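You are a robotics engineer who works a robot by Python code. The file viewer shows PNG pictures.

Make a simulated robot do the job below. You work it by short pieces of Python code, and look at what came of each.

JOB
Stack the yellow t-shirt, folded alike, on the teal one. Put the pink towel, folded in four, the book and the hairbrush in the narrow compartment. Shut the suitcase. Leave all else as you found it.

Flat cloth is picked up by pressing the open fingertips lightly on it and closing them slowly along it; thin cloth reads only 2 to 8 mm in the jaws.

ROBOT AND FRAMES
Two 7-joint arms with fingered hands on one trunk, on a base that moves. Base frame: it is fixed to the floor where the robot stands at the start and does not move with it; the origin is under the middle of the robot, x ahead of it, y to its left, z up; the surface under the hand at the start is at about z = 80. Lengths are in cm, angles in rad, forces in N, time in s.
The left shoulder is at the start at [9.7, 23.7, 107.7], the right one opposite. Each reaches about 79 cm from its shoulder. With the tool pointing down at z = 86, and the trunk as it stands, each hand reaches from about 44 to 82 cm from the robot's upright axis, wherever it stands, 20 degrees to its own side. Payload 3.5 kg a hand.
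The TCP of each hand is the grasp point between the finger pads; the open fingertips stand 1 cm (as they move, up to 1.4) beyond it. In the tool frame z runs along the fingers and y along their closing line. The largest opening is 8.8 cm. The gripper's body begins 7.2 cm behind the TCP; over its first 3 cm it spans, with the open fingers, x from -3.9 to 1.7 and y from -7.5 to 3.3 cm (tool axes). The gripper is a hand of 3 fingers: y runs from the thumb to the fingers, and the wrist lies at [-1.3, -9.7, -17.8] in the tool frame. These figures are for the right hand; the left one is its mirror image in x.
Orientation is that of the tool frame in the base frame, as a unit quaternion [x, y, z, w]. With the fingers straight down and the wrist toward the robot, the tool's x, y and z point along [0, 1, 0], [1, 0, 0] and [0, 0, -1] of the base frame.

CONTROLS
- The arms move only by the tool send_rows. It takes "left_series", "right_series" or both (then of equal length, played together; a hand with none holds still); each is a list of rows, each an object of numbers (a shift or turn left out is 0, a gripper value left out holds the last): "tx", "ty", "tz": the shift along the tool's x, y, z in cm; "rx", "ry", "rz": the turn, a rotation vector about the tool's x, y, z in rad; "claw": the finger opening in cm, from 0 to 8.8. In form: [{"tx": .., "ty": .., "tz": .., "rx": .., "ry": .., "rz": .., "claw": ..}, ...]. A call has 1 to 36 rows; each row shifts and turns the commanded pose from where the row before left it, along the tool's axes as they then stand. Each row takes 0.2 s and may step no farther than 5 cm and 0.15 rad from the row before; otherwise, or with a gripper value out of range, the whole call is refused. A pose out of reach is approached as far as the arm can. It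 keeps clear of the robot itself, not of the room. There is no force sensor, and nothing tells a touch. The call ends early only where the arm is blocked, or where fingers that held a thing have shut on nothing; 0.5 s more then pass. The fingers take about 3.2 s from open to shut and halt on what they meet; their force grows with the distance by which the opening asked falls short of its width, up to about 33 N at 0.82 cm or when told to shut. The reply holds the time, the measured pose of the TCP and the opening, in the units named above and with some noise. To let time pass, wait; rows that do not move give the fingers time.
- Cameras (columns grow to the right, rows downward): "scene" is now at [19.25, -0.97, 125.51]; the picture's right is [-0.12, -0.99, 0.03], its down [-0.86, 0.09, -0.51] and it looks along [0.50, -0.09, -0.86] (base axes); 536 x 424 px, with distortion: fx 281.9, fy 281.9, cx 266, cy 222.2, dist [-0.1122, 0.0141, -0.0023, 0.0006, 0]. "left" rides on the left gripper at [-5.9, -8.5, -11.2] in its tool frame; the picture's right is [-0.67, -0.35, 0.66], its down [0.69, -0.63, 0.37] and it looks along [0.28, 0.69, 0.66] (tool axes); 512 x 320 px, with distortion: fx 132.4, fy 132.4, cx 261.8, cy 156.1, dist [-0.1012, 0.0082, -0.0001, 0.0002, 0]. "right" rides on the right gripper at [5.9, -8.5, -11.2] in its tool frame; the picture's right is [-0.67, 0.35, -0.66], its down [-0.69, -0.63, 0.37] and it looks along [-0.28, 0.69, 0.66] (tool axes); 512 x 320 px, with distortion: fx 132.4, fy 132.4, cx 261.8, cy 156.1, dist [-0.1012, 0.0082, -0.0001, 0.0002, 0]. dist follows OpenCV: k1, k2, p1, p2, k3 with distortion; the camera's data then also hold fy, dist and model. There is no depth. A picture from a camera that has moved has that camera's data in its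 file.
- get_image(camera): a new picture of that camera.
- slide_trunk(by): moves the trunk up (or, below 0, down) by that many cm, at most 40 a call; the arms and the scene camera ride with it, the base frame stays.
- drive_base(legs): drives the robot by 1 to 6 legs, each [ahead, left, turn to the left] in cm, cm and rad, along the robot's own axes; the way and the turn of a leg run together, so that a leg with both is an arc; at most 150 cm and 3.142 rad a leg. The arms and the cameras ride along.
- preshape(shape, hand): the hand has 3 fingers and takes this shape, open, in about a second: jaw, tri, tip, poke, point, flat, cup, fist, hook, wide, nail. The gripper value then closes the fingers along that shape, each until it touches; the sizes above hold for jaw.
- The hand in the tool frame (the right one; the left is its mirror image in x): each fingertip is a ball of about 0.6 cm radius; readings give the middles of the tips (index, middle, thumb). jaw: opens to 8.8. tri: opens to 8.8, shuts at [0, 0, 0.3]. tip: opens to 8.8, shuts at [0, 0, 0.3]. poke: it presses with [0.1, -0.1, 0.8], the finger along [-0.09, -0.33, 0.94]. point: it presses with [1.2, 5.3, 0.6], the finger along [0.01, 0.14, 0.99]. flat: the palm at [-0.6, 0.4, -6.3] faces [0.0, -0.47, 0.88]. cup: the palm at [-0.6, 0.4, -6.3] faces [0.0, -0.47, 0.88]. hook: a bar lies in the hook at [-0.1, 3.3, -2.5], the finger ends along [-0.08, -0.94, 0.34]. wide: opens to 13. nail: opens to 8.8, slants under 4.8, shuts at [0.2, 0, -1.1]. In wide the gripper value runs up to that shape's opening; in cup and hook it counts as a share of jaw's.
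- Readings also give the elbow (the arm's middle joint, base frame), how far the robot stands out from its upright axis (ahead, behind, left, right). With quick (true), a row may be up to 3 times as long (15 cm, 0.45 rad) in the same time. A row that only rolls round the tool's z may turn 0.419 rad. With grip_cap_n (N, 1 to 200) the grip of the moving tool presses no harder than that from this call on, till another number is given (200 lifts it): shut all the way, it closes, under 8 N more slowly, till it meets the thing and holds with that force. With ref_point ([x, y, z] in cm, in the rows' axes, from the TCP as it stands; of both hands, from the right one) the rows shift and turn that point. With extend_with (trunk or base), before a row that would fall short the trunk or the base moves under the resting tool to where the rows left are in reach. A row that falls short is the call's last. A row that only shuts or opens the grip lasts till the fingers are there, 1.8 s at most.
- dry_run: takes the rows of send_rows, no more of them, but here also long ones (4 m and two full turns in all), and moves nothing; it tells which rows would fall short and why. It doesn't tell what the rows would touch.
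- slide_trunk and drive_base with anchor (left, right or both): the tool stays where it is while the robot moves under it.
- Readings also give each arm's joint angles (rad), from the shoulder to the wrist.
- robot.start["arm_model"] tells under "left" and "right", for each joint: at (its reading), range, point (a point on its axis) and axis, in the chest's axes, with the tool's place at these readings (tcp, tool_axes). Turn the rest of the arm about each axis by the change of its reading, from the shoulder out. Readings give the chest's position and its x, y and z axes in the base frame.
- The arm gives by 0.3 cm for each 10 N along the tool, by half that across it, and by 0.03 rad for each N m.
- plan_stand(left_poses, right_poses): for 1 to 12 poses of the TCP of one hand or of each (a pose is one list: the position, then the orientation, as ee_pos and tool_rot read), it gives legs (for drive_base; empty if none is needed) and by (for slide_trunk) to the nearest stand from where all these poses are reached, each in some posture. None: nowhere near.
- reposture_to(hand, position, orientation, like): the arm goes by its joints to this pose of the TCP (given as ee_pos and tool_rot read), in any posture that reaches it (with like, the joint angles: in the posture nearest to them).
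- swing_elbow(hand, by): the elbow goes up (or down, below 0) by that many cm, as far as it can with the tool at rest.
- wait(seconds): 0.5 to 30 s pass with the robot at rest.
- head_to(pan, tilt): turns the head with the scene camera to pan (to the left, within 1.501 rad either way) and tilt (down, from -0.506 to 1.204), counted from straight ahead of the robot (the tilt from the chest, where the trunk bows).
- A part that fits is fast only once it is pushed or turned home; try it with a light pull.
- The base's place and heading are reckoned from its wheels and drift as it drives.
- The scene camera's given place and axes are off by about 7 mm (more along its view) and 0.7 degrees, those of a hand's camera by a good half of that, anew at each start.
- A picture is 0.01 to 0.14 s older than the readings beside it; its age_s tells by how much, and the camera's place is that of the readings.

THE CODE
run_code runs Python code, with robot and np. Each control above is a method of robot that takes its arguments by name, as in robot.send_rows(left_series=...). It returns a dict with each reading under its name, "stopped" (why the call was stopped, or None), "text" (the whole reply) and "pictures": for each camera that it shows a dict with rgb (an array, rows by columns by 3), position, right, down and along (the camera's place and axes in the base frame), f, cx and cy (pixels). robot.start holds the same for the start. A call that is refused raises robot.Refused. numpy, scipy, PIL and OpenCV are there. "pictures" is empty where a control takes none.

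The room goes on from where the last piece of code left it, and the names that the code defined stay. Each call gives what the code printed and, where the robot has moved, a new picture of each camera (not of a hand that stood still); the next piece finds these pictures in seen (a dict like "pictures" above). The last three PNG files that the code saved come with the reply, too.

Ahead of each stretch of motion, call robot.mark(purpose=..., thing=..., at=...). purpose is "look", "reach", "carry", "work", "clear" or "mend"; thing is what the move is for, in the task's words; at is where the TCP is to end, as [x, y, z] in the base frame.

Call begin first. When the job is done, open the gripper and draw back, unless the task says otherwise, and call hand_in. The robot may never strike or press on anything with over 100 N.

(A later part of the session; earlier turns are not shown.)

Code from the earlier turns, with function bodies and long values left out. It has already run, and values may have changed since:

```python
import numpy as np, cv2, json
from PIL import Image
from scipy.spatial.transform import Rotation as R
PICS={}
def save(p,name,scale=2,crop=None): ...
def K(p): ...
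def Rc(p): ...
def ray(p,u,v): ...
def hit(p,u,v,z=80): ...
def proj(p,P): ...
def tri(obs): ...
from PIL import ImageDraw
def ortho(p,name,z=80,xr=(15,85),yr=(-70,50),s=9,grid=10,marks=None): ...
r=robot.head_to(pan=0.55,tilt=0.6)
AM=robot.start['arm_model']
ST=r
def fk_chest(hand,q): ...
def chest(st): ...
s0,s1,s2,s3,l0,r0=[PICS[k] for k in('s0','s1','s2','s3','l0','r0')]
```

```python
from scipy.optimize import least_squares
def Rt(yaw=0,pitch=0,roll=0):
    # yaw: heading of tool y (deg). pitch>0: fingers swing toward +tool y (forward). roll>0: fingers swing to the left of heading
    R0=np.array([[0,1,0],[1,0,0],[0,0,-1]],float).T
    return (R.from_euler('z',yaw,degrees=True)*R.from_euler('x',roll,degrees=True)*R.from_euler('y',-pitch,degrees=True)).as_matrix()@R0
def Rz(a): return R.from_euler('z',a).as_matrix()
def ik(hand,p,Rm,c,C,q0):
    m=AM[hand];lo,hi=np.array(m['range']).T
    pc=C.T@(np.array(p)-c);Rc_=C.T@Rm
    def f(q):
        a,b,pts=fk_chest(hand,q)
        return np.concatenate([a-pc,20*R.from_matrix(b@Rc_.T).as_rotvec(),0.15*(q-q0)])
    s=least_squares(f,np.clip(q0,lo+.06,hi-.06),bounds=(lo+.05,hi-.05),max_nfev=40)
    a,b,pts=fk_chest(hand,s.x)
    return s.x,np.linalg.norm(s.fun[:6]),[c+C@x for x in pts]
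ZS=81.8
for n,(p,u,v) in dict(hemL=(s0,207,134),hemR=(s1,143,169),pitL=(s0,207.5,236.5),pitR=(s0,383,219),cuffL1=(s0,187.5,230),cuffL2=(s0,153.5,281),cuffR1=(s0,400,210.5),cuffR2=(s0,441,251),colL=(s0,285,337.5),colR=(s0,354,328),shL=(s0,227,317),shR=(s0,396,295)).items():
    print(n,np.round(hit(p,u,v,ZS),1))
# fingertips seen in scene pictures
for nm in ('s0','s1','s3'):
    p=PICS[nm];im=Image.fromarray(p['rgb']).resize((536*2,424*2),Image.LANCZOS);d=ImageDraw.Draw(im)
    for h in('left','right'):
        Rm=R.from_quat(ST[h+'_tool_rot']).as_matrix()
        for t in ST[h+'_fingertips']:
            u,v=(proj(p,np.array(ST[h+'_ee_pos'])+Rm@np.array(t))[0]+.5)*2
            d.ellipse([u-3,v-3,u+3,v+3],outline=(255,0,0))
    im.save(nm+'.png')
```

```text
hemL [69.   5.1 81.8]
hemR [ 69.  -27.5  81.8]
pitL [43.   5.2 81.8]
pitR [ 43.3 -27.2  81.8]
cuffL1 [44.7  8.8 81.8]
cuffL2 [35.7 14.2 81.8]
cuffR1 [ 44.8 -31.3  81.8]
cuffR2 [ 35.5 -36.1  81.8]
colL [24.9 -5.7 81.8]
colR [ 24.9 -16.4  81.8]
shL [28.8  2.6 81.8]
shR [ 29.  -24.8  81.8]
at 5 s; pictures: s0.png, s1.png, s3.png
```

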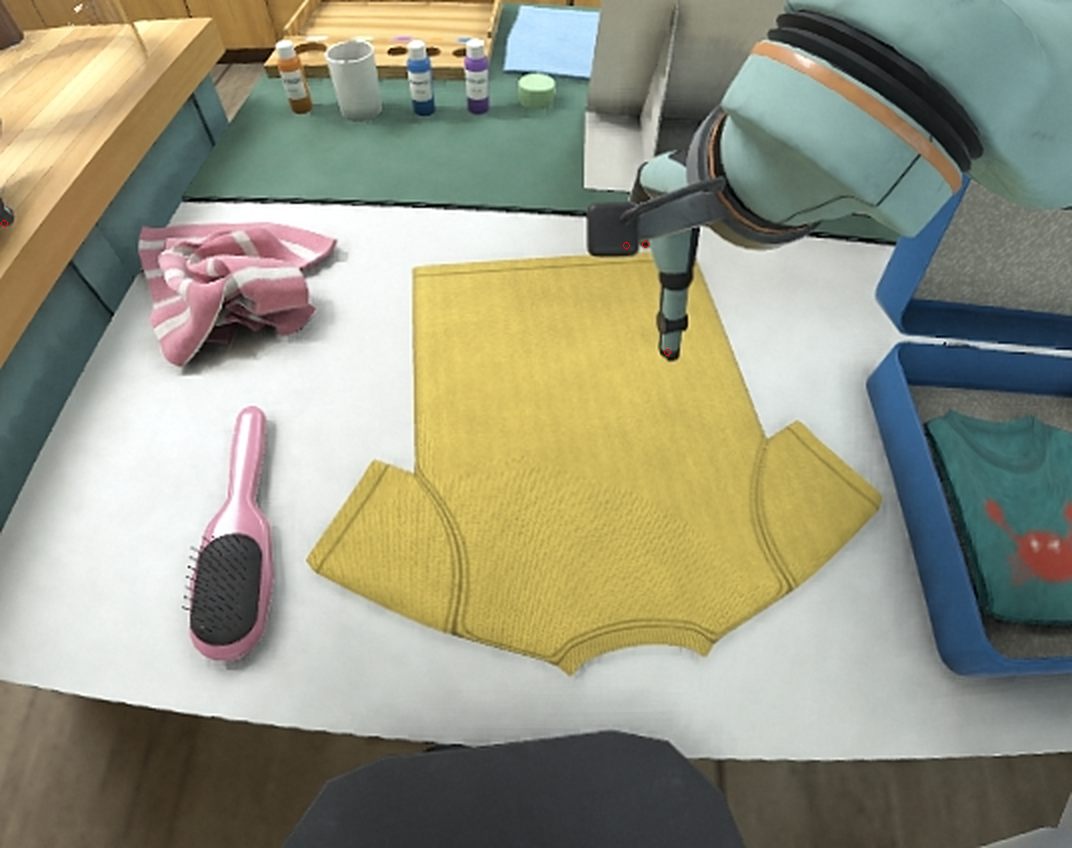

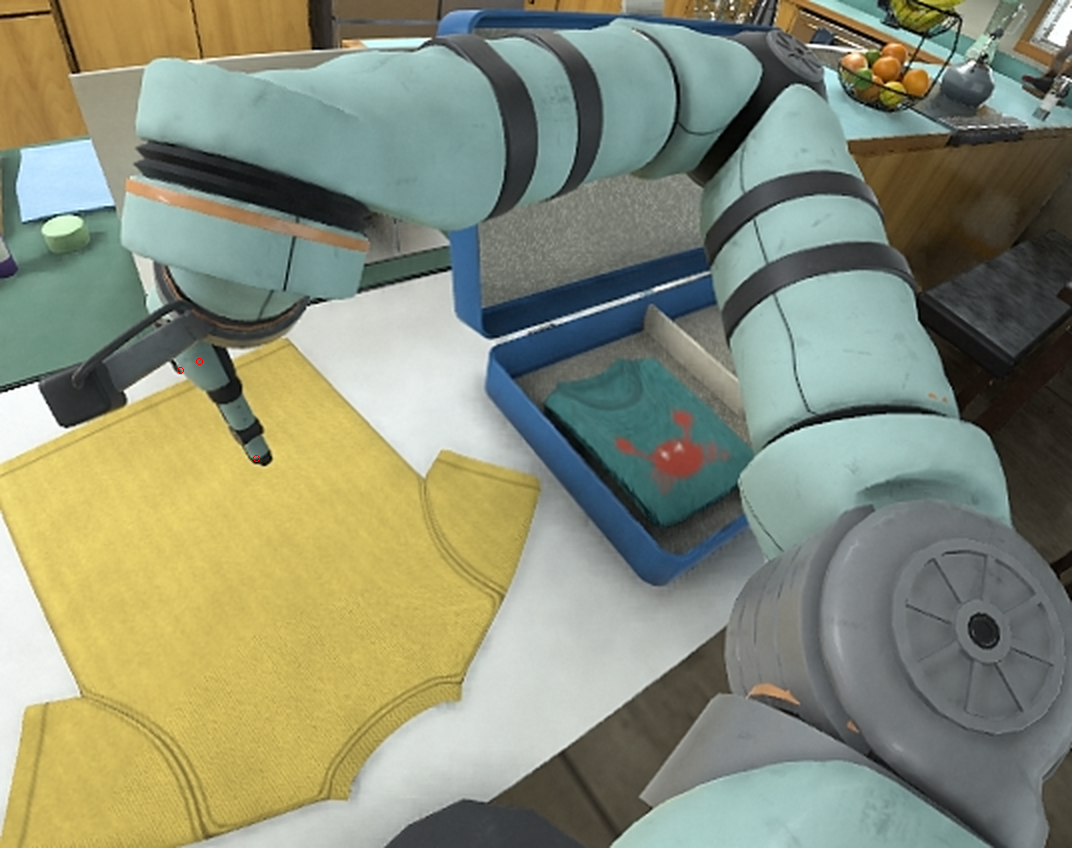

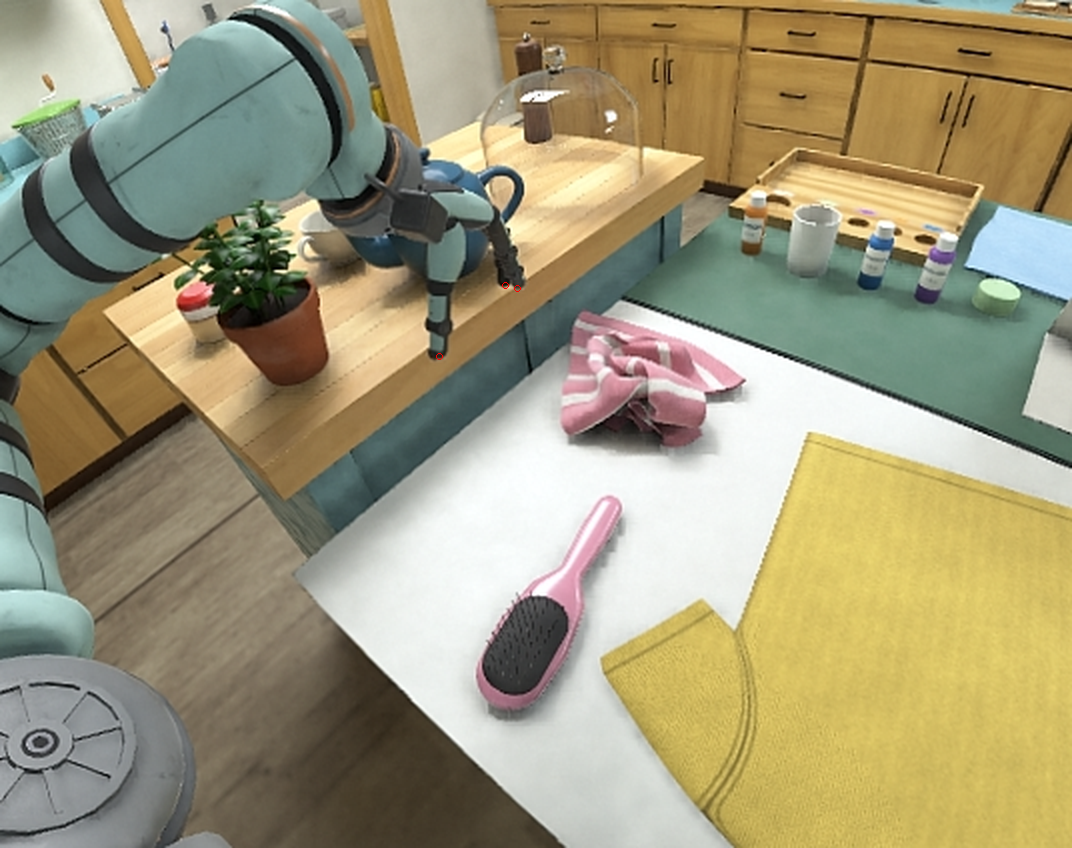

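```python
c0,C0=chest(ST);b0=np.array(ST['robot x, y, heading'])
def chest_at(x,y,h,dz=0):
    Rr=Rz(h-b0[2]);return np.array([x,y,dz])+Rr@(c0-np.array([b0[0],b0[1],0])),Rr@C0
def seg_d(a,b,c,d):
    t=np.linspace(0,1,8)[:,None];P=a+(b-a)*t;Q=c+(d-c)*t
    return np.min(np.linalg.norm(P[:,None]-Q[None],axis=2))
QL=np.array(ST['left_joint angles']);QR=np.array(ST['right_joint angles'])
def evalstand(x,y,h,pairs,dz=0,verbose=False):
    c,C=chest_at(x,y,np.radians(h),dz);out=[]
    ql,qr=np.array([1.4,1.0,-0.7,1.6,2.0,-1.6,1.5]),np.array([1.4,1.0,-0.7,1.6,-2.0,1.6,-1.5])
    for (pl,Rl),(pr,Rr) in pairs:
        a,ea,A=ik('left',pl,Rl,c,C,ql);b,eb,B=ik('right',pr,Rr,c,C,qr)
        A=[A[3],A[5],np.array(pl)];B=[B[3],B[5],np.array(pr)]
        dd=min(seg_d(A[i],A[i+1],B[j],B[j+1]) for i in(0,1) for j in(0,1))
        out.append((round(ea,1),round(eb,1),round(a[3],2),round(b[3],2),round(dd)))
        if verbose: print(np.round(a,2),np.round(A[0]),np.round(b,2),np.round(B[0]))
    return out
z=82.5
pairs=[(([65.5,-25.8,z],Rt(0)),([38,-32.5,z],Rt(0))),(([65.5,-13,z+1],Rt(0,0,-25)),([38,-6.5,z+1],Rt(0,0,-25))),
       (([65.5,3.6,z],Rt(0)),([38,10.5,z],Rt(0))),(([65.5,-9,z+1],Rt(0,0,25)),([38,-15.5,z+1],Rt(0,0,25)))]
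for s in [(-4,-5,-25),(-4,-10,-25),(-2,-5,-30),(-2,0,-35),(-4,-15,-20),(0,0,-30)]:
    print(s,[tuple(map(float,o)) for o in evalstand(*s,pairs)])
evalstand(-2,-5,-30,pairs,verbose=True)
```

```text
(-4, -5, -25) [(0.0, 0.0, 0.9, 2.11, 25.0), (0.0, 0.0, 1.6, 1.58, 20.0), (0.0, 0.1, 1.74, 1.19, 19.0), (0.0, 0.0, 1.33, 2.08, 24.0)]
(-4, -10, -25) [(0.0, 0.0, 1.16, 2.12, 25.0), (0.0, 0.0, 1.67, 1.39, 20.0), (0.0, 3.6, 1.76, 1.19, 19.0), (0.0, 0.0, 1.48, 2.03, 24.0)]
(-2, -5, -30) [(0.0, 0.0, 1.2, 2.1, 25.0), (0.0, 0.0, 1.78, 1.58, 22.0), (0.0, 1.6, 1.9, 1.29, 21.0), (0.0, 0.0, 1.54, 2.07, 24.0)]
(-2, 0, -35) [(0.0, 0.0, 1.1, 1.98, 25.0), (0.0, 0.0, 1.77, 1.66, 22.0), (0.0, 0.0, 1.93, 1.34, 22.0), (0.0, 0.0, 1.5, 2.01, 24.0)]
(-4, -15, -20) [(0.0, 0.0, 1.22, 2.18, 25.0), (0.0, 0.0, 1.64, 1.24, 18.0), (0.0, 5.3, 1.69, 1.14, 18.0), (0.0, 0.0, 1.49, 2.03, 23.0)]
(0, 0, -30) [(0.0, 0.0, 1.04, 2.15, 25.0), (0.0, 0.0, 1.76, 1.81, 22.0), (0.0, 0.0, 1.94, 1.49, 22.0), (0.0, 0.0, 1.46, 2.17, 24.0)]
[ 1.46  0.63 -1.12  1.2   1.23 -1.71  1.94] [ 47.   3. 102.] [ 1.49  0.91 -1.38  2.1  -2.73  1.32 -2.31] [ 11. -56. 105.]
[ 0.91  1.08 -0.66  1.78  1.06 -1.32  1.88] [44. 22. 97.] [ 2.2  -0.14 -1.69  1.58 -2.53  1.76 -2.07] [ 25. -25. 115.]
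[ 0.86  1.46 -0.79  1.9   1.23 -1.41  1.74] [ 42.  30. 105.] [ 2.18 -0.35 -1.57  1.29 -2.43  1.37 -1.75] [ 24. -19. 111.]
[ 1.38  0.94 -1.17  1.54  1.45 -2.15  1.98] [ 48.  12. 103.] [ 1.41  0.59 -1.3   2.07 -2.78  1.23 -1.95] [ 16. -50.  99.]
at 5 s; pictures: none, as the robot has not moved
```

```python
robot.mark(purpose="reach",thing="yellow t-shirt",at=[28,-36,99.5])
r=robot.drive_base(legs=[[-3,-2.5,-0.55]])
print(r['stopped'])
r=robot.head_to(pan=0.15,tilt=0.8);ST=r
print(r['text'])
def snap(tag,cams=('scene','left','right')):
    o={}
    for c in cams:
        PICS[c[0]+tag]=o[c]=robot.get_image(camera=c)['pictures'][c]
    return o
o=snap('4')
save(o['scene'],'a',2);ortho(o['scene'],'b',z=81.5,xr=(0,100),yr=(-90,40),s=8)
```

```text
None
clock: 8.4
left_ee_pos: [52.37, -0.27, 104.23]
left_tool_rot: [0.87, 0.493, -0.001, 0.0]
left_opening: 8.76
left_shape: jaw
left_fingertips: [[-0.48, 4.82, 0.13], [0.84, 5.01, 0.23], [0.02, -5.01, 0.15]]
left_joint angles: [1.11, 1.644, -0.365, 2.196, 1.997, -1.761, 1.459]
left_elbow: [39.8, 32.8, 113.2]
right_ee_pos: [28.87, -35.63, 99.54]
right_tool_rot: [0.87, 0.492, 0.0, -0.001]
right_opening: 8.77
right_shape: jaw
right_fingertips: [[0.52, 4.91, 0.19], [-0.89, 5.02, 0.22], [0.04, -4.95, 0.13]]
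right_joint angles: [1.859, 1.211, -1.201, 2.347, -2.475, 1.871, -2.161]
right_elbow: [2.2, -54.5, 117.3]
trunk travel left (down, up): [-16.0, 29.5]
robot x, y, heading: [-3.34, -1.58, -0.541]
stands out: [54.0, 26.0, 58.0, 48.0]
chest position: [0.17, -3.78, 107.81]
chest axes: [[0.8347, -0.5003, -0.2302], [0.514, 0.8578, -0.0006], [0.1978, -0.1178, 0.9731]]
head pan, tilt: [0.152, 0.798]
at 8 s; pictures: scene, right, left, a.png, b.png
```

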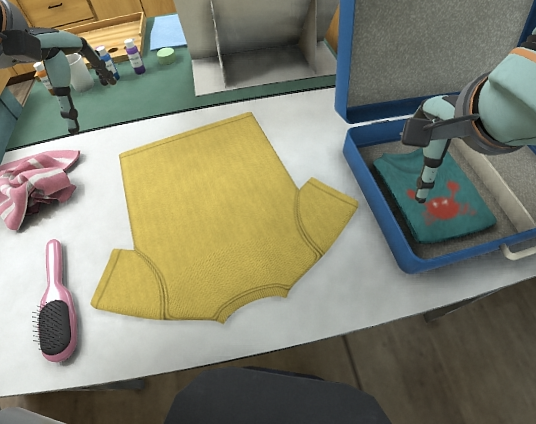

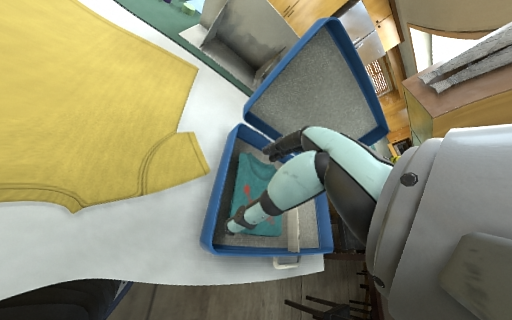

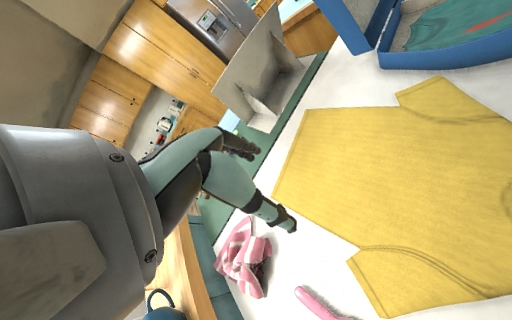

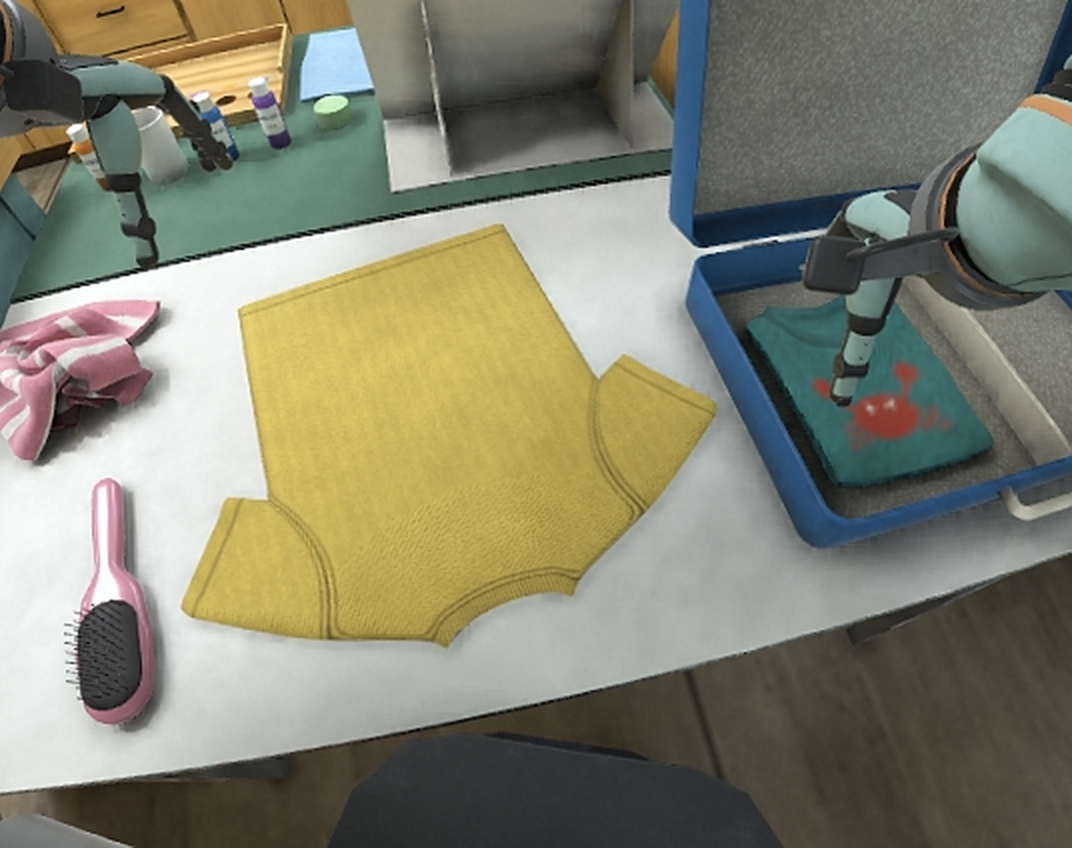

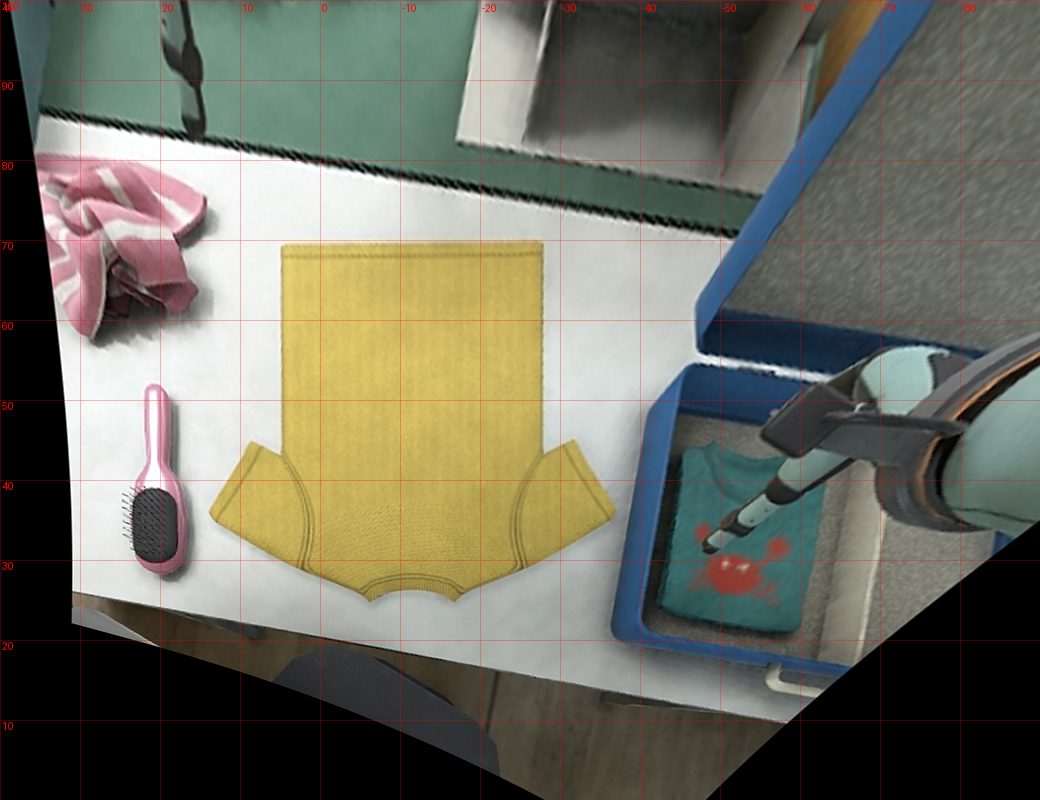

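```python
save(PICS['r4'],'a',5,(170,0,420,300));save(PICS['l4'],'b',4,(190,0,512,320));save(PICS['l4'],'c',10,(205,205,295,305))
```

```text
at 8 s; pictures: a.png, b.png, c.png
```

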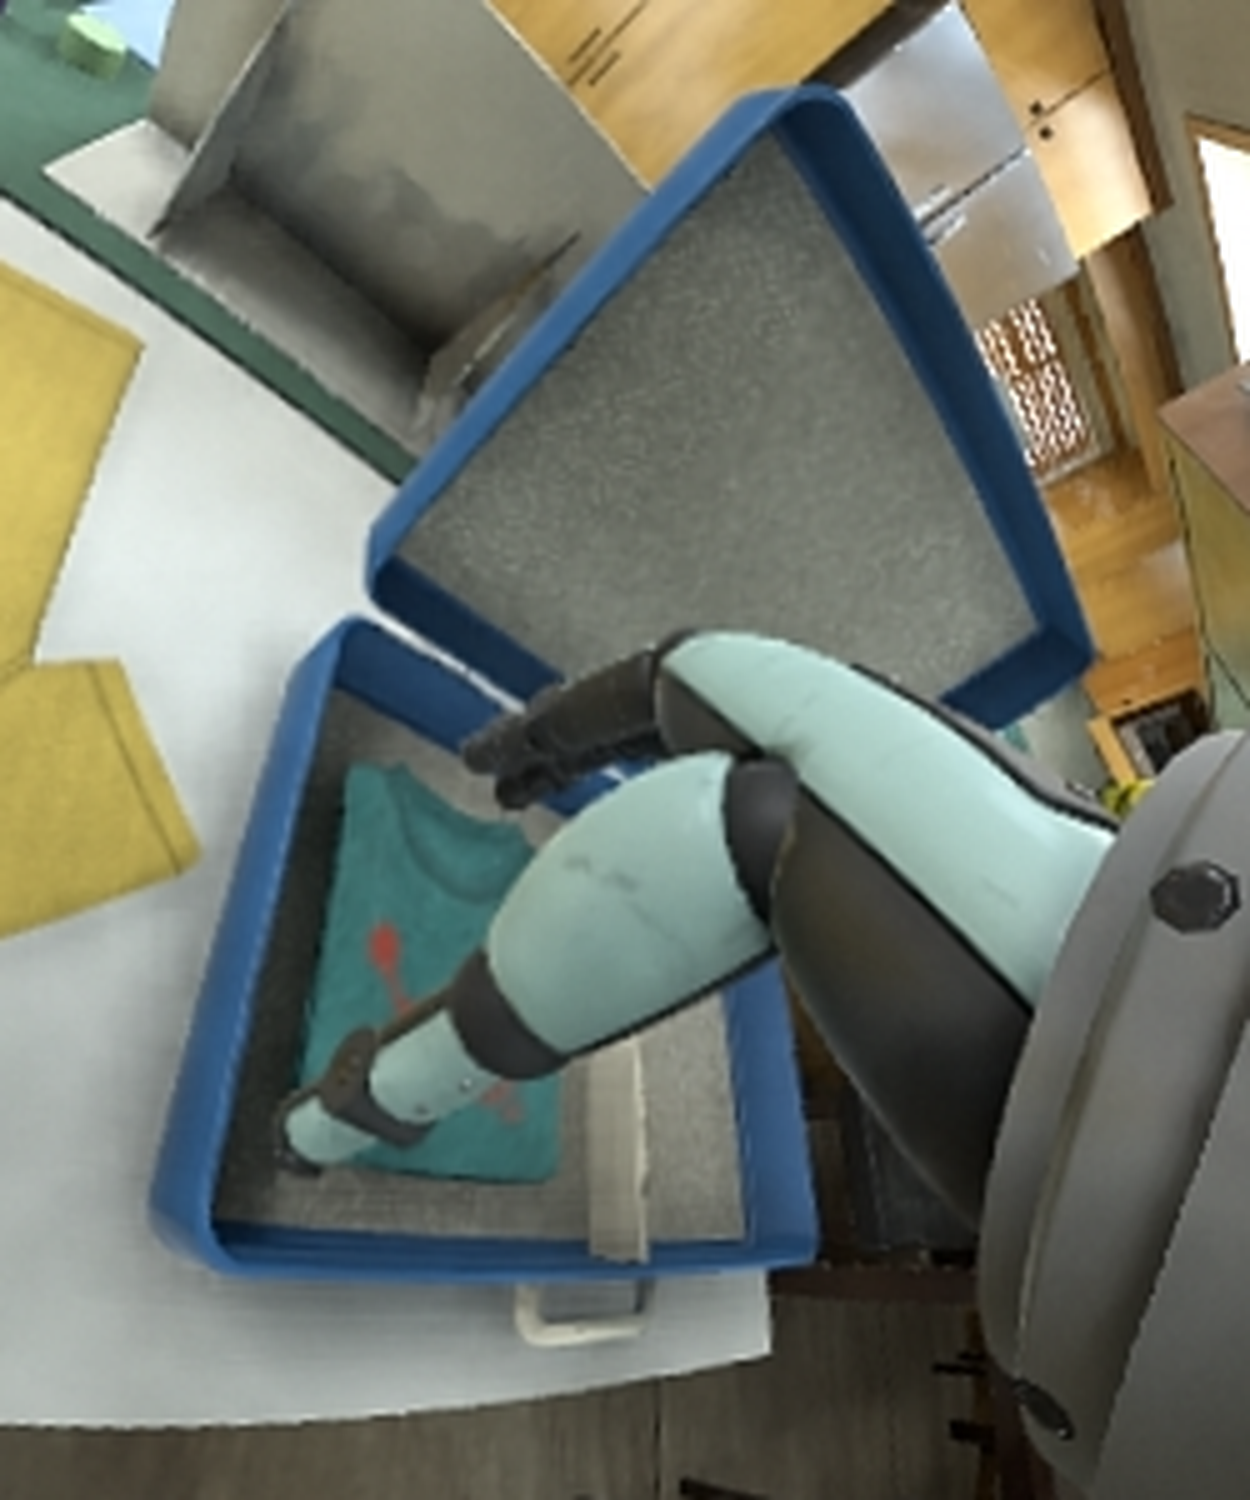

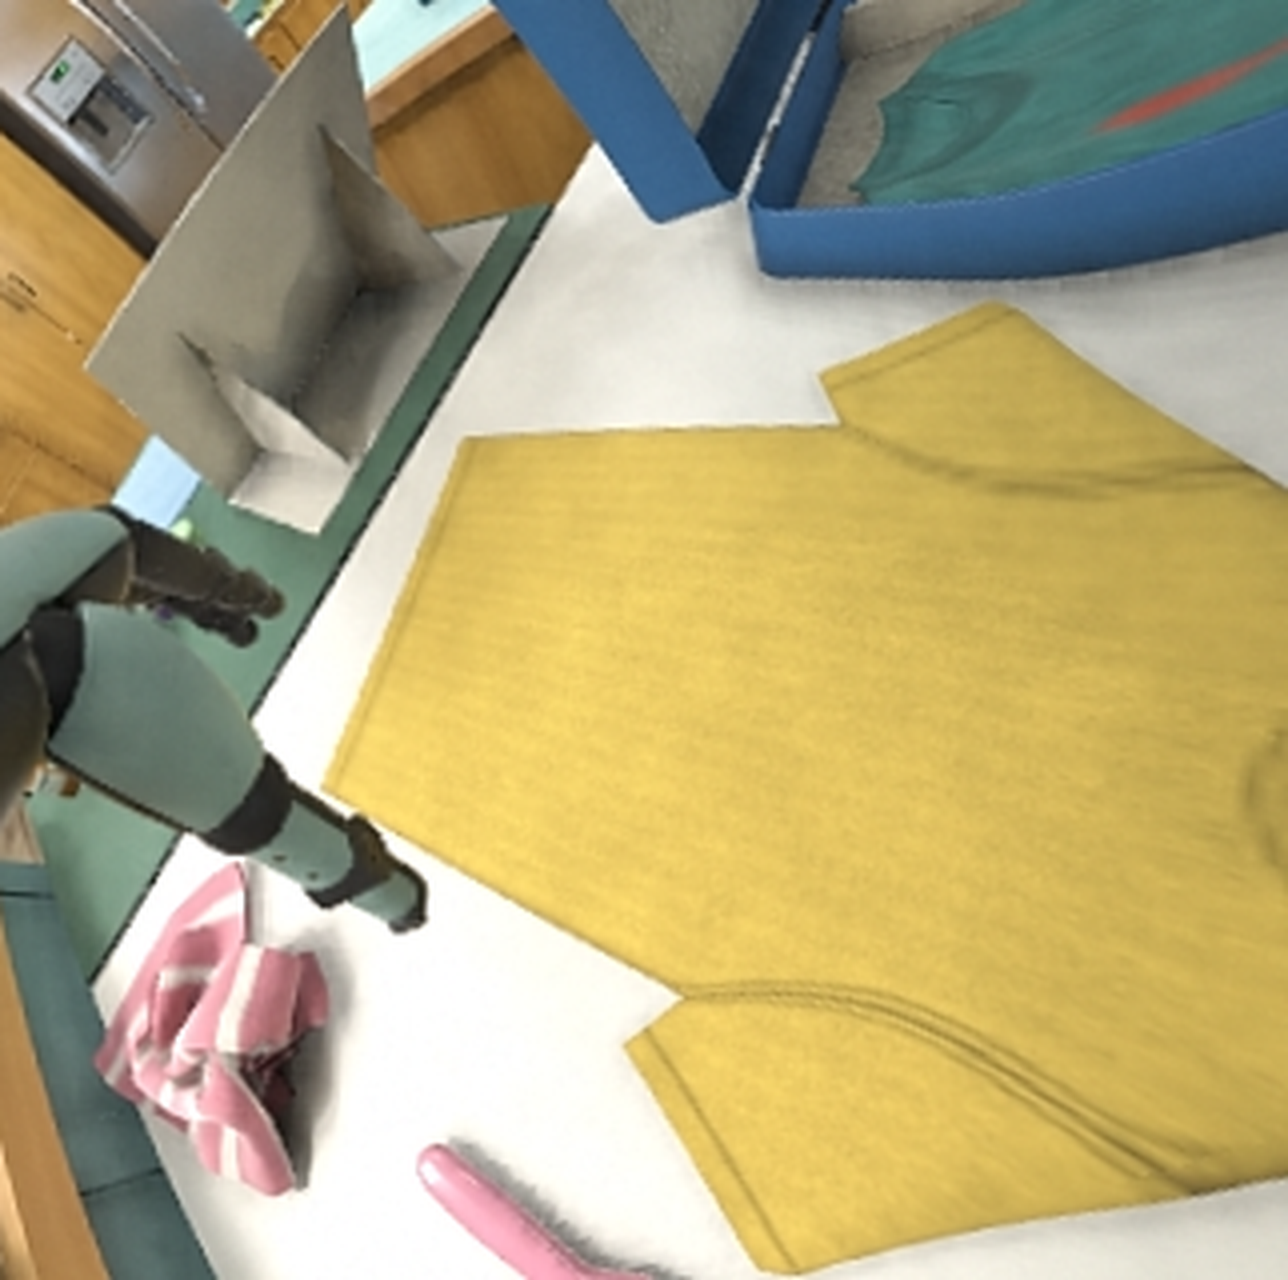

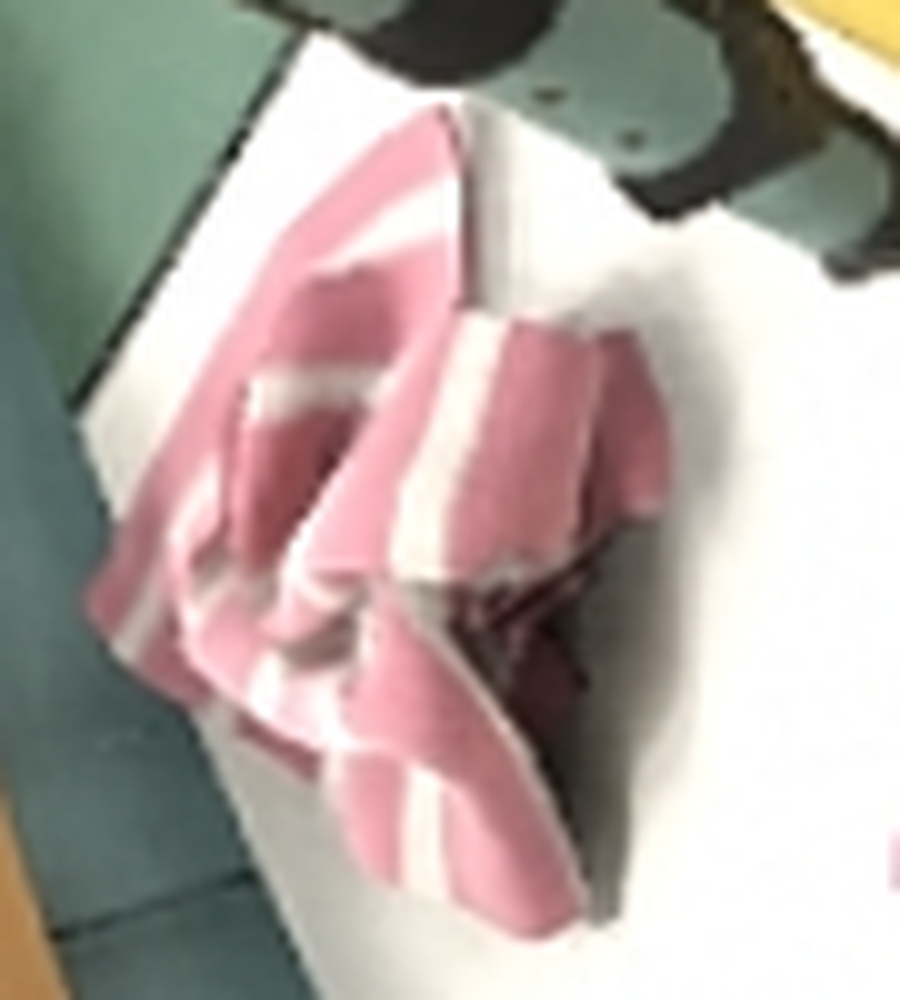

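```python
s4,l4,r4=PICS['s4'],PICS['l4'],PICS['r4']
def Z(p,u,v,s=1,x0=0,y0=0): return (p,x0+u/s-.5,y0+v/s-.5)
OBS=dict(
hemL=[Z(s0,414,268,2),Z(l0,858,236,2.5),Z(r0,517,243,2.5),Z(s3,808,433,2),Z(s4,238,310,2),Z(l4,323,788,4,190)],
hemR=[Z(s1,287,338,2),Z(l0,1028,59,2.5),Z(s4,502,224,2),Z(l4,464,438,4,190),Z(r4,144,346,5,170)],
cL1=[Z(s0,375,460,2),Z(l0,1035,374,2.5),Z(r0,280,321,2.5),Z(s3,702,600,2),Z(s4,227,497,2),Z(l4,624,1046,4,190)],
pL=[Z(s0,415,473,2),Z(l0,1080,358,2.5),Z(r0,296,367,2.5),Z(s3,735,632,2),Z(s4,268,498,2),Z(l4,680,996,4,190)],
cR1=[Z(s0,800,421,2),Z(r0,651,614,2.5),Z(s1,440,451,2),Z(s4,623,354,2),Z(l4,818,376,4,190),Z(r4,121,659,5,170)],
pR=[Z(s0,766,438,2),Z(r0,619,612,2.5),Z(s1,424,478,2),Z(s4,597,379,2),Z(l4,838,424,4,190),Z(r4,33,661,5,170)],
colL=[Z(s0,570,676,2),Z(r0,103,790,2.5),Z(s1,349,800,2),Z(s4,446,648,2)],
)
for k,v in OBS.items(): 
    X,e=tri(v);print(k,np.round(X,1),e)
T=dict(claw=[Z(s4,821,387,2),Z(r4,384,945,5,170),Z(s1,550,615,6,220,120),Z(s0,995,512,2)],
nr=[Z(s4,992,446,2),Z(r4,557,1181,5,170)],
fl=[Z(s4,746,328,2),Z(r4,350,765,5,170),Z(s1,312,485,6,220,120)],
rimFL=[Z(s4,697,260,2),Z(r4,348,620,5,170),Z(s1,158,322,6,220,120),Z(l4,752,205,4,190)],
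rimNL=[Z(s4,836,520,2),Z(r4,215,1262,5,170),Z(s1,715,962,6,220,120)],
rimNR=[Z(s2,606,397,2),Z(r4,817,1258,5,170)],
lidTL=[Z(s2,72,130,2),Z(r4,820,90,5,170)],
lidTR=[Z(s2,413,104,2),Z(r4,1093,662,5,170)])
for k,v in T.items(): 
    X,e=tri(v);print(k,np.round(X,1),e)
ortho(s4,'a',z=84,xr=(10,55),yr=(-75,-30),s=20,grid=5);ortho(s1,'b',z=84,xr=(10,55),yr=(-75,-30),s=20,grid=5)
```

```text
hemL [68.5  5.3 81.8] [2.0, 1.6, 2.1, 2.3, 2.4, 1.1]
hemR [ 69.3 -27.4  81.2] [1.9, 2.0, 2.4, 0.4, 1.4]
cL1 [44.6  9.  81.8] [1.4, 1.4, 2.6, 1.9, 3.0, 0.9]
pL [43.2  5.6 81.3] [1.4, 1.8, 3.3, 1.5, 3.6, 0.9]
cR1 [ 44.7 -30.9  81.8] [1.6, 2.5, 1.3, 2.5, 0.9, 0.9]
pR [ 43.3 -27.4  81.5] [1.7, 2.3, 2.4, 2.1, 0.4, 1.3]
colL [24.7 -5.8 81.8] [1.6, 11.9, 3.5, 2.0]
claw [ 32.  -44.3  85.2] [1.5, 1.3, 1.6, 1.8]
nr [ 20.7 -56.   84.1] [1.2, 0.8]
fl [ 41.  -42.   85.3] [1.7, 1.2, 2.2]
rimFL [ 49.  -41.   87.1] [1.6, 3.2, 3.4, 0.8]
rimNL [ 20.3 -35.5  88.3] [0.6, 0.7, 1.1]
rimNR [ 12.9 -79.8  87.2] [2.1, 1.7]
lidTL [ 59.3 -43.5 116. ] [2.0, 1.5]
lidTR [ 52.5 -91.3 116.2] [0.5, 0.3]
at 8 s; pictures: a.png, b.png
```

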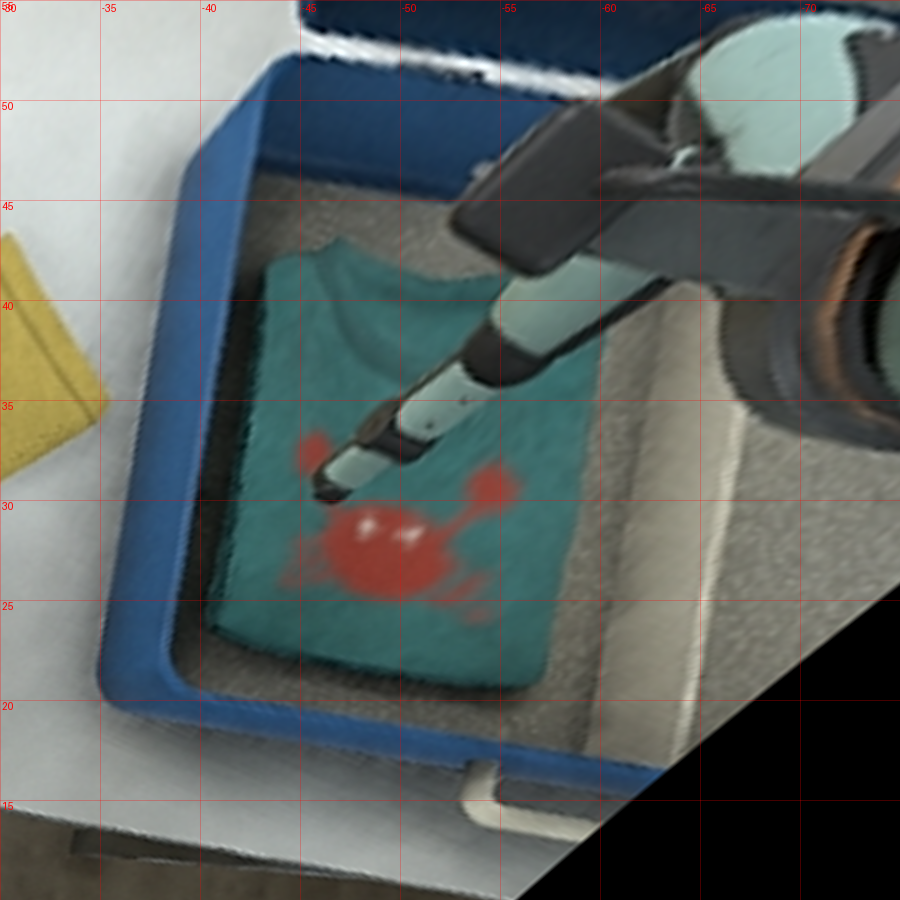

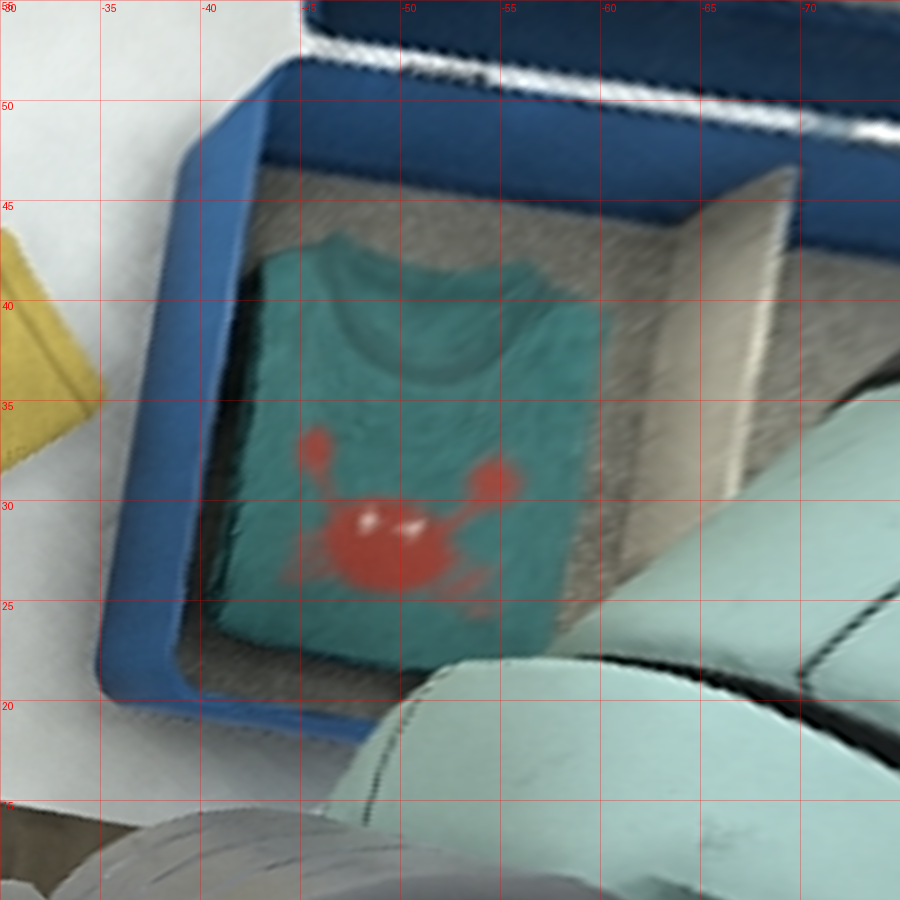

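```python
def camof(p):
    for k,v in PICS.items():
        if v is p: return k[0],k[1:]
CAL={c:np.zeros(6) for c in 'slr'}
def corr(p,c,cal=None,dr=None):
    v=(cal or CAL)[c];M=Rc(p);q=dict(p)
    pos=np.array(p['position'])+M.T@v[:3];M2=R.from_rotvec(v[3:]).as_matrix()@M
    if dr is not None:
        pos=Rz(dr[2])@pos+np.array([dr[0],dr[1],0]);M2=M2@Rz(dr[2]).T
    q['position']=pos;q['right'],q['down'],q['along']=M2;return q
names=[k for k in OBS if k!='colL']
def resid(x):
    cal={'s':x[:6],'l':x[6:12],'r':x[12:18]};dr=x[18:21];z0=x[21];P=x[22:22+2*len(names)].reshape(-1,2);Q=x[22+2*len(names):].reshape(-1,3);o=[]
    for i,n in enumerate(names):
        for p,u,v in OBS[n]:
            c,t=camof(p);o+=list((proj(corr(p,c,cal,dr if t!='4' else None),[*P[i],z0])[0]-[u,v])/0.7)
    for i,n in enumerate(['claw','fl']):
        for p,u,v in T[n]:
            c,t=camof(p);o+=list((proj(corr(p,c,cal,dr if t!='4' else None),Q[i])[0]-[u,v])/1)
    o+=list(x[:6]/[.35,.35,.6,.007,.007,.007])+list(x[6:12]/[.2,.2,.35,.004,.004,.004])+list(x[12:18]/[.2,.2,.35,.004,.004,.004])+list(dr/[.3,.3,.01])
    return np.array(o)
x0=np.concatenate([np.zeros(21),[81.5],np.array([tri(OBS[n])[0][:2] for n in names]).ravel(),tri(T['claw'])[0],tri(T['fl'])[0]])
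s=least_squares(resid,x0,loss='soft_l1');x=s.x
print(np.round(x[:21],3),x[21],np.sqrt(np.mean(s.fun**2)));print(dict(zip(names,np.round(x[22:22+2*len(names)].reshape(-1,2),1).tolist())),x[-6:])
print('sd z',np.sqrt(np.linalg.inv(s.jac.T@s.jac)[21,21]))
CAL={'s':x[:6],'l':x[6:12],'r':x[12:18]}
```

```text
[-0.011  0.007 -0.125  0.011  0.001  0.003 -0.006  0.087 -0.119  0.001
 -0.002  0.002  0.176  0.259  0.133 -0.001 -0.002  0.002  0.064 -0.004
 -0.003] 81.17854055810348 0.6070717552483227
{'hemL': [68.7, 5.3], 'hemR': [68.9, -27.3], 'cL1': [44.5, 9.0], 'pL': [43.0, 5.4], 'cR1': [44.6, -31.2], 'pR': [43.1, -27.5]} [ 31.99639469 -44.99649048  84.10474176  42.43664354 -44.15643666
  82.0855942 ]
sd z 0.4181324808974076
at 8 s; pictures: none, as the robot has not moved
```

```python
from scipy.spatial.transform import Slerp
from scipy.interpolate import PchipInterpolator
CMD={}
def meas(h,st=None):
    st=st or ST;return np.array(st[h+'_ee_pos'],float),R.from_quat(st[h+'_tool_rot']).as_matrix()
def sync(hands=('left','right')):
    for h in hands:
        p,Rm=meas(h);CMD[h]=(p,Rm,CMD[h][2] if h in CMD else 8.8)
sync()
def fill(h,wps,start=None):
    out=[start or CMD[h]]
    for w in wps:
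        w=list(w)+[None]*(3-len(w));q=out[-1]
        out.append((q[0] if w[0] is None else np.array(w[0],float),q[1] if w[1] is None else w[1],q[2] if w[2] is None else w[2]))
    return out
def ang(A,B): return np.linalg.norm(R.from_matrix(A.T@B).as_rotvec())
def plan(step=3.5,astep=0.12,smooth=True,start=None,**W):
    F={h:fill(h,w,start and start[h]) for h,w in W.items()};n=len(next(iter(F.values())))
    steps=np.broadcast_to(step,n-1)
    L=[max(1e-3,max(max(np.linalg.norm(f[i+1][0]-f[i][0])/steps[i],ang(f[i][1],f[i+1][1])/astep) for f in F.values())) for i in range(n-1)]
    if not smooth: L=[np.ceil(l) for l in L]
    t=np.concatenate([[0],np.cumsum(L)]);N=int(np.ceil(t[-1]-1e-9))
    while True:
        ts=np.linspace(0,t[-1],N+1)[1:];out={};ok=True
        for h,f in F.items():
            P=np.array([w[0] for w in f])
            pos=PchipInterpolator(t,P)(ts) if smooth and n>2 else np.stack([np.interp(ts,t,P[:,k]) for k in range(3)],1)
            Rs=Slerp(t,R.from_matrix([w[1] for w in f]))(np.clip(ts,0,t[-1])).as_matrix()
            cl=np.interp(ts,t,[w[2] for w in f]);out[h]=list(zip(pos,Rs,cl))
            if np.max(np.linalg.norm(np.diff(np.vstack([P[:1],pos]),axis=0),axis=1))>4.9: ok=False
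        if ok: return out
        N+=1
def torows(start,poses):
    rows=[];p,Rm,_=start
    for q,Q,c in poses:
        t=Rm.T@(q-p);w=R.from_matrix(Rm.T@Q).as_rotvec()
        rows.append(dict(tx=float(t[0]),ty=float(t[1]),tz=float(t[2]),rx=float(w[0]),ry=float(w[1]),rz=float(w[2]),claw=float(c)));p,Rm=q,Q
    return rows
def rep(hands=('left','right')):
    for h in hands:
        p,Rm=meas(h);print(h,np.round(p,2),'dev',np.round(p-CMD[h][0],2),'ang %.3f'%ang(Rm,CMD[h][1]),'open',ST[h+'_opening'],'elbow',ST[h+'_elbow'])
def run(P,quiet=False,**kw):
    global ST
    n=len(next(iter(P.values())))
    for i in range(0,n,36):
        r=robot.send_rows(**{h+'_series':torows(CMD[h],P[h][i:i+36]) for h in P},**kw);ST=r
        for h in P: CMD[h]=P[h][i:i+36][-1]
        if r['stopped']:
            print('STOPPED',r['stopped']);print(r['text'][:600]);rep(P.keys());return False
    if not quiet: rep(P.keys())
    return True
def dry(P):
    n=len(next(iter(P.values())));idx=list(range(n)) if n<=36 else list(np.round(np.linspace(0,n-1,36)).astype(int))
    r=robot.dry_run(**{h+'_series':torows(CMD[h],[P[h][i] for i in idx]) for h in P});print(n,'rows:',r['text'][:700]);return r
def snap(tag,cams=('scene','left','right')):
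    o={}
    for c in cams:
        PICS[c[0]+tag]=o[c[0]]=corr(robot.get_image(camera=c)['pictures'][c],c[0])
    return o
P=plan(left=[([63,-22,92],Rt(-6),5.5),([65,-25.9,84],Rt(0),4.6)],right=[([36.5,-32.8,92],Rt(-6),5.5),([37.6,-32.3,84],Rt(0),4.6)])
dry(P)
```

```text
11 rows: every row is in reach
left fingertips at the last pose, as now bent (base frame): [[69.8, -26.4, 83.9], [69.9, -25.0, 83.8], [59.9, -25.9, 84.0]]
right fingertips at the last pose, as now bent (base frame): [[42.4, -31.8, 83.9], [42.5, -33.2, 83.8], [32.5, -32.3, 84.0]]
at 8 s; pictures: scene
```

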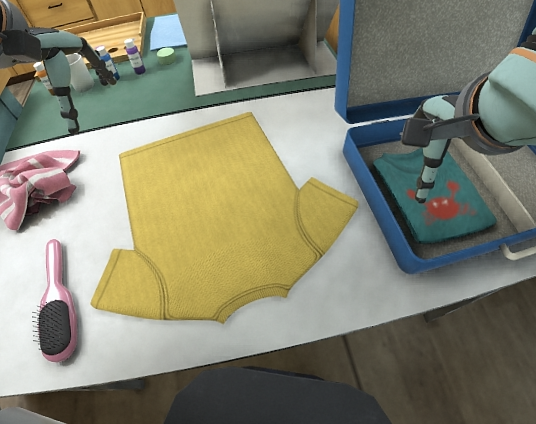

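```python
robot.mark(purpose="reach",thing="yellow t-shirt",at=[37.6,-32.3,82.2])
run(P);print(ST['left_fingertips'],ST['right_fingertips'],ST['chest position'],ST['left_joint angles'],ST['right_joint angles'])
o=snap('5');save(o['s'],'a',2);save(o['l'],'b',2);save(o['r'],'c',2)
```

```text
left [ 64.98 -25.87  84.09] dev [-0.02  0.03  0.09] ang 0.002 open 4.6 elbow [44.6, 2.5, 101.4]
right [ 37.53 -32.35  84.15] dev [-0.07 -0.05  0.15] ang 0.000 open 4.58 elbow [7.4, -53.6, 106.3]
[[-0.56, 2.86, 0.47], [0.89, 2.87, 0.27], [0.0, -3.02, 0.31]] [[0.57, 2.8, 0.23], [-0.88, 2.87, 0.17], [0.02, -3.03, 0.27]] [0.22, -3.92, 107.81] [1.468, 0.532, -0.981, 1.059, 1.161, -1.752, 1.861] [1.511, 0.946, -1.332, 2.049, -2.616, 1.264, -2.419]
at 12 s; pictures: scene, right, left, a.png, b.png, c.png
```

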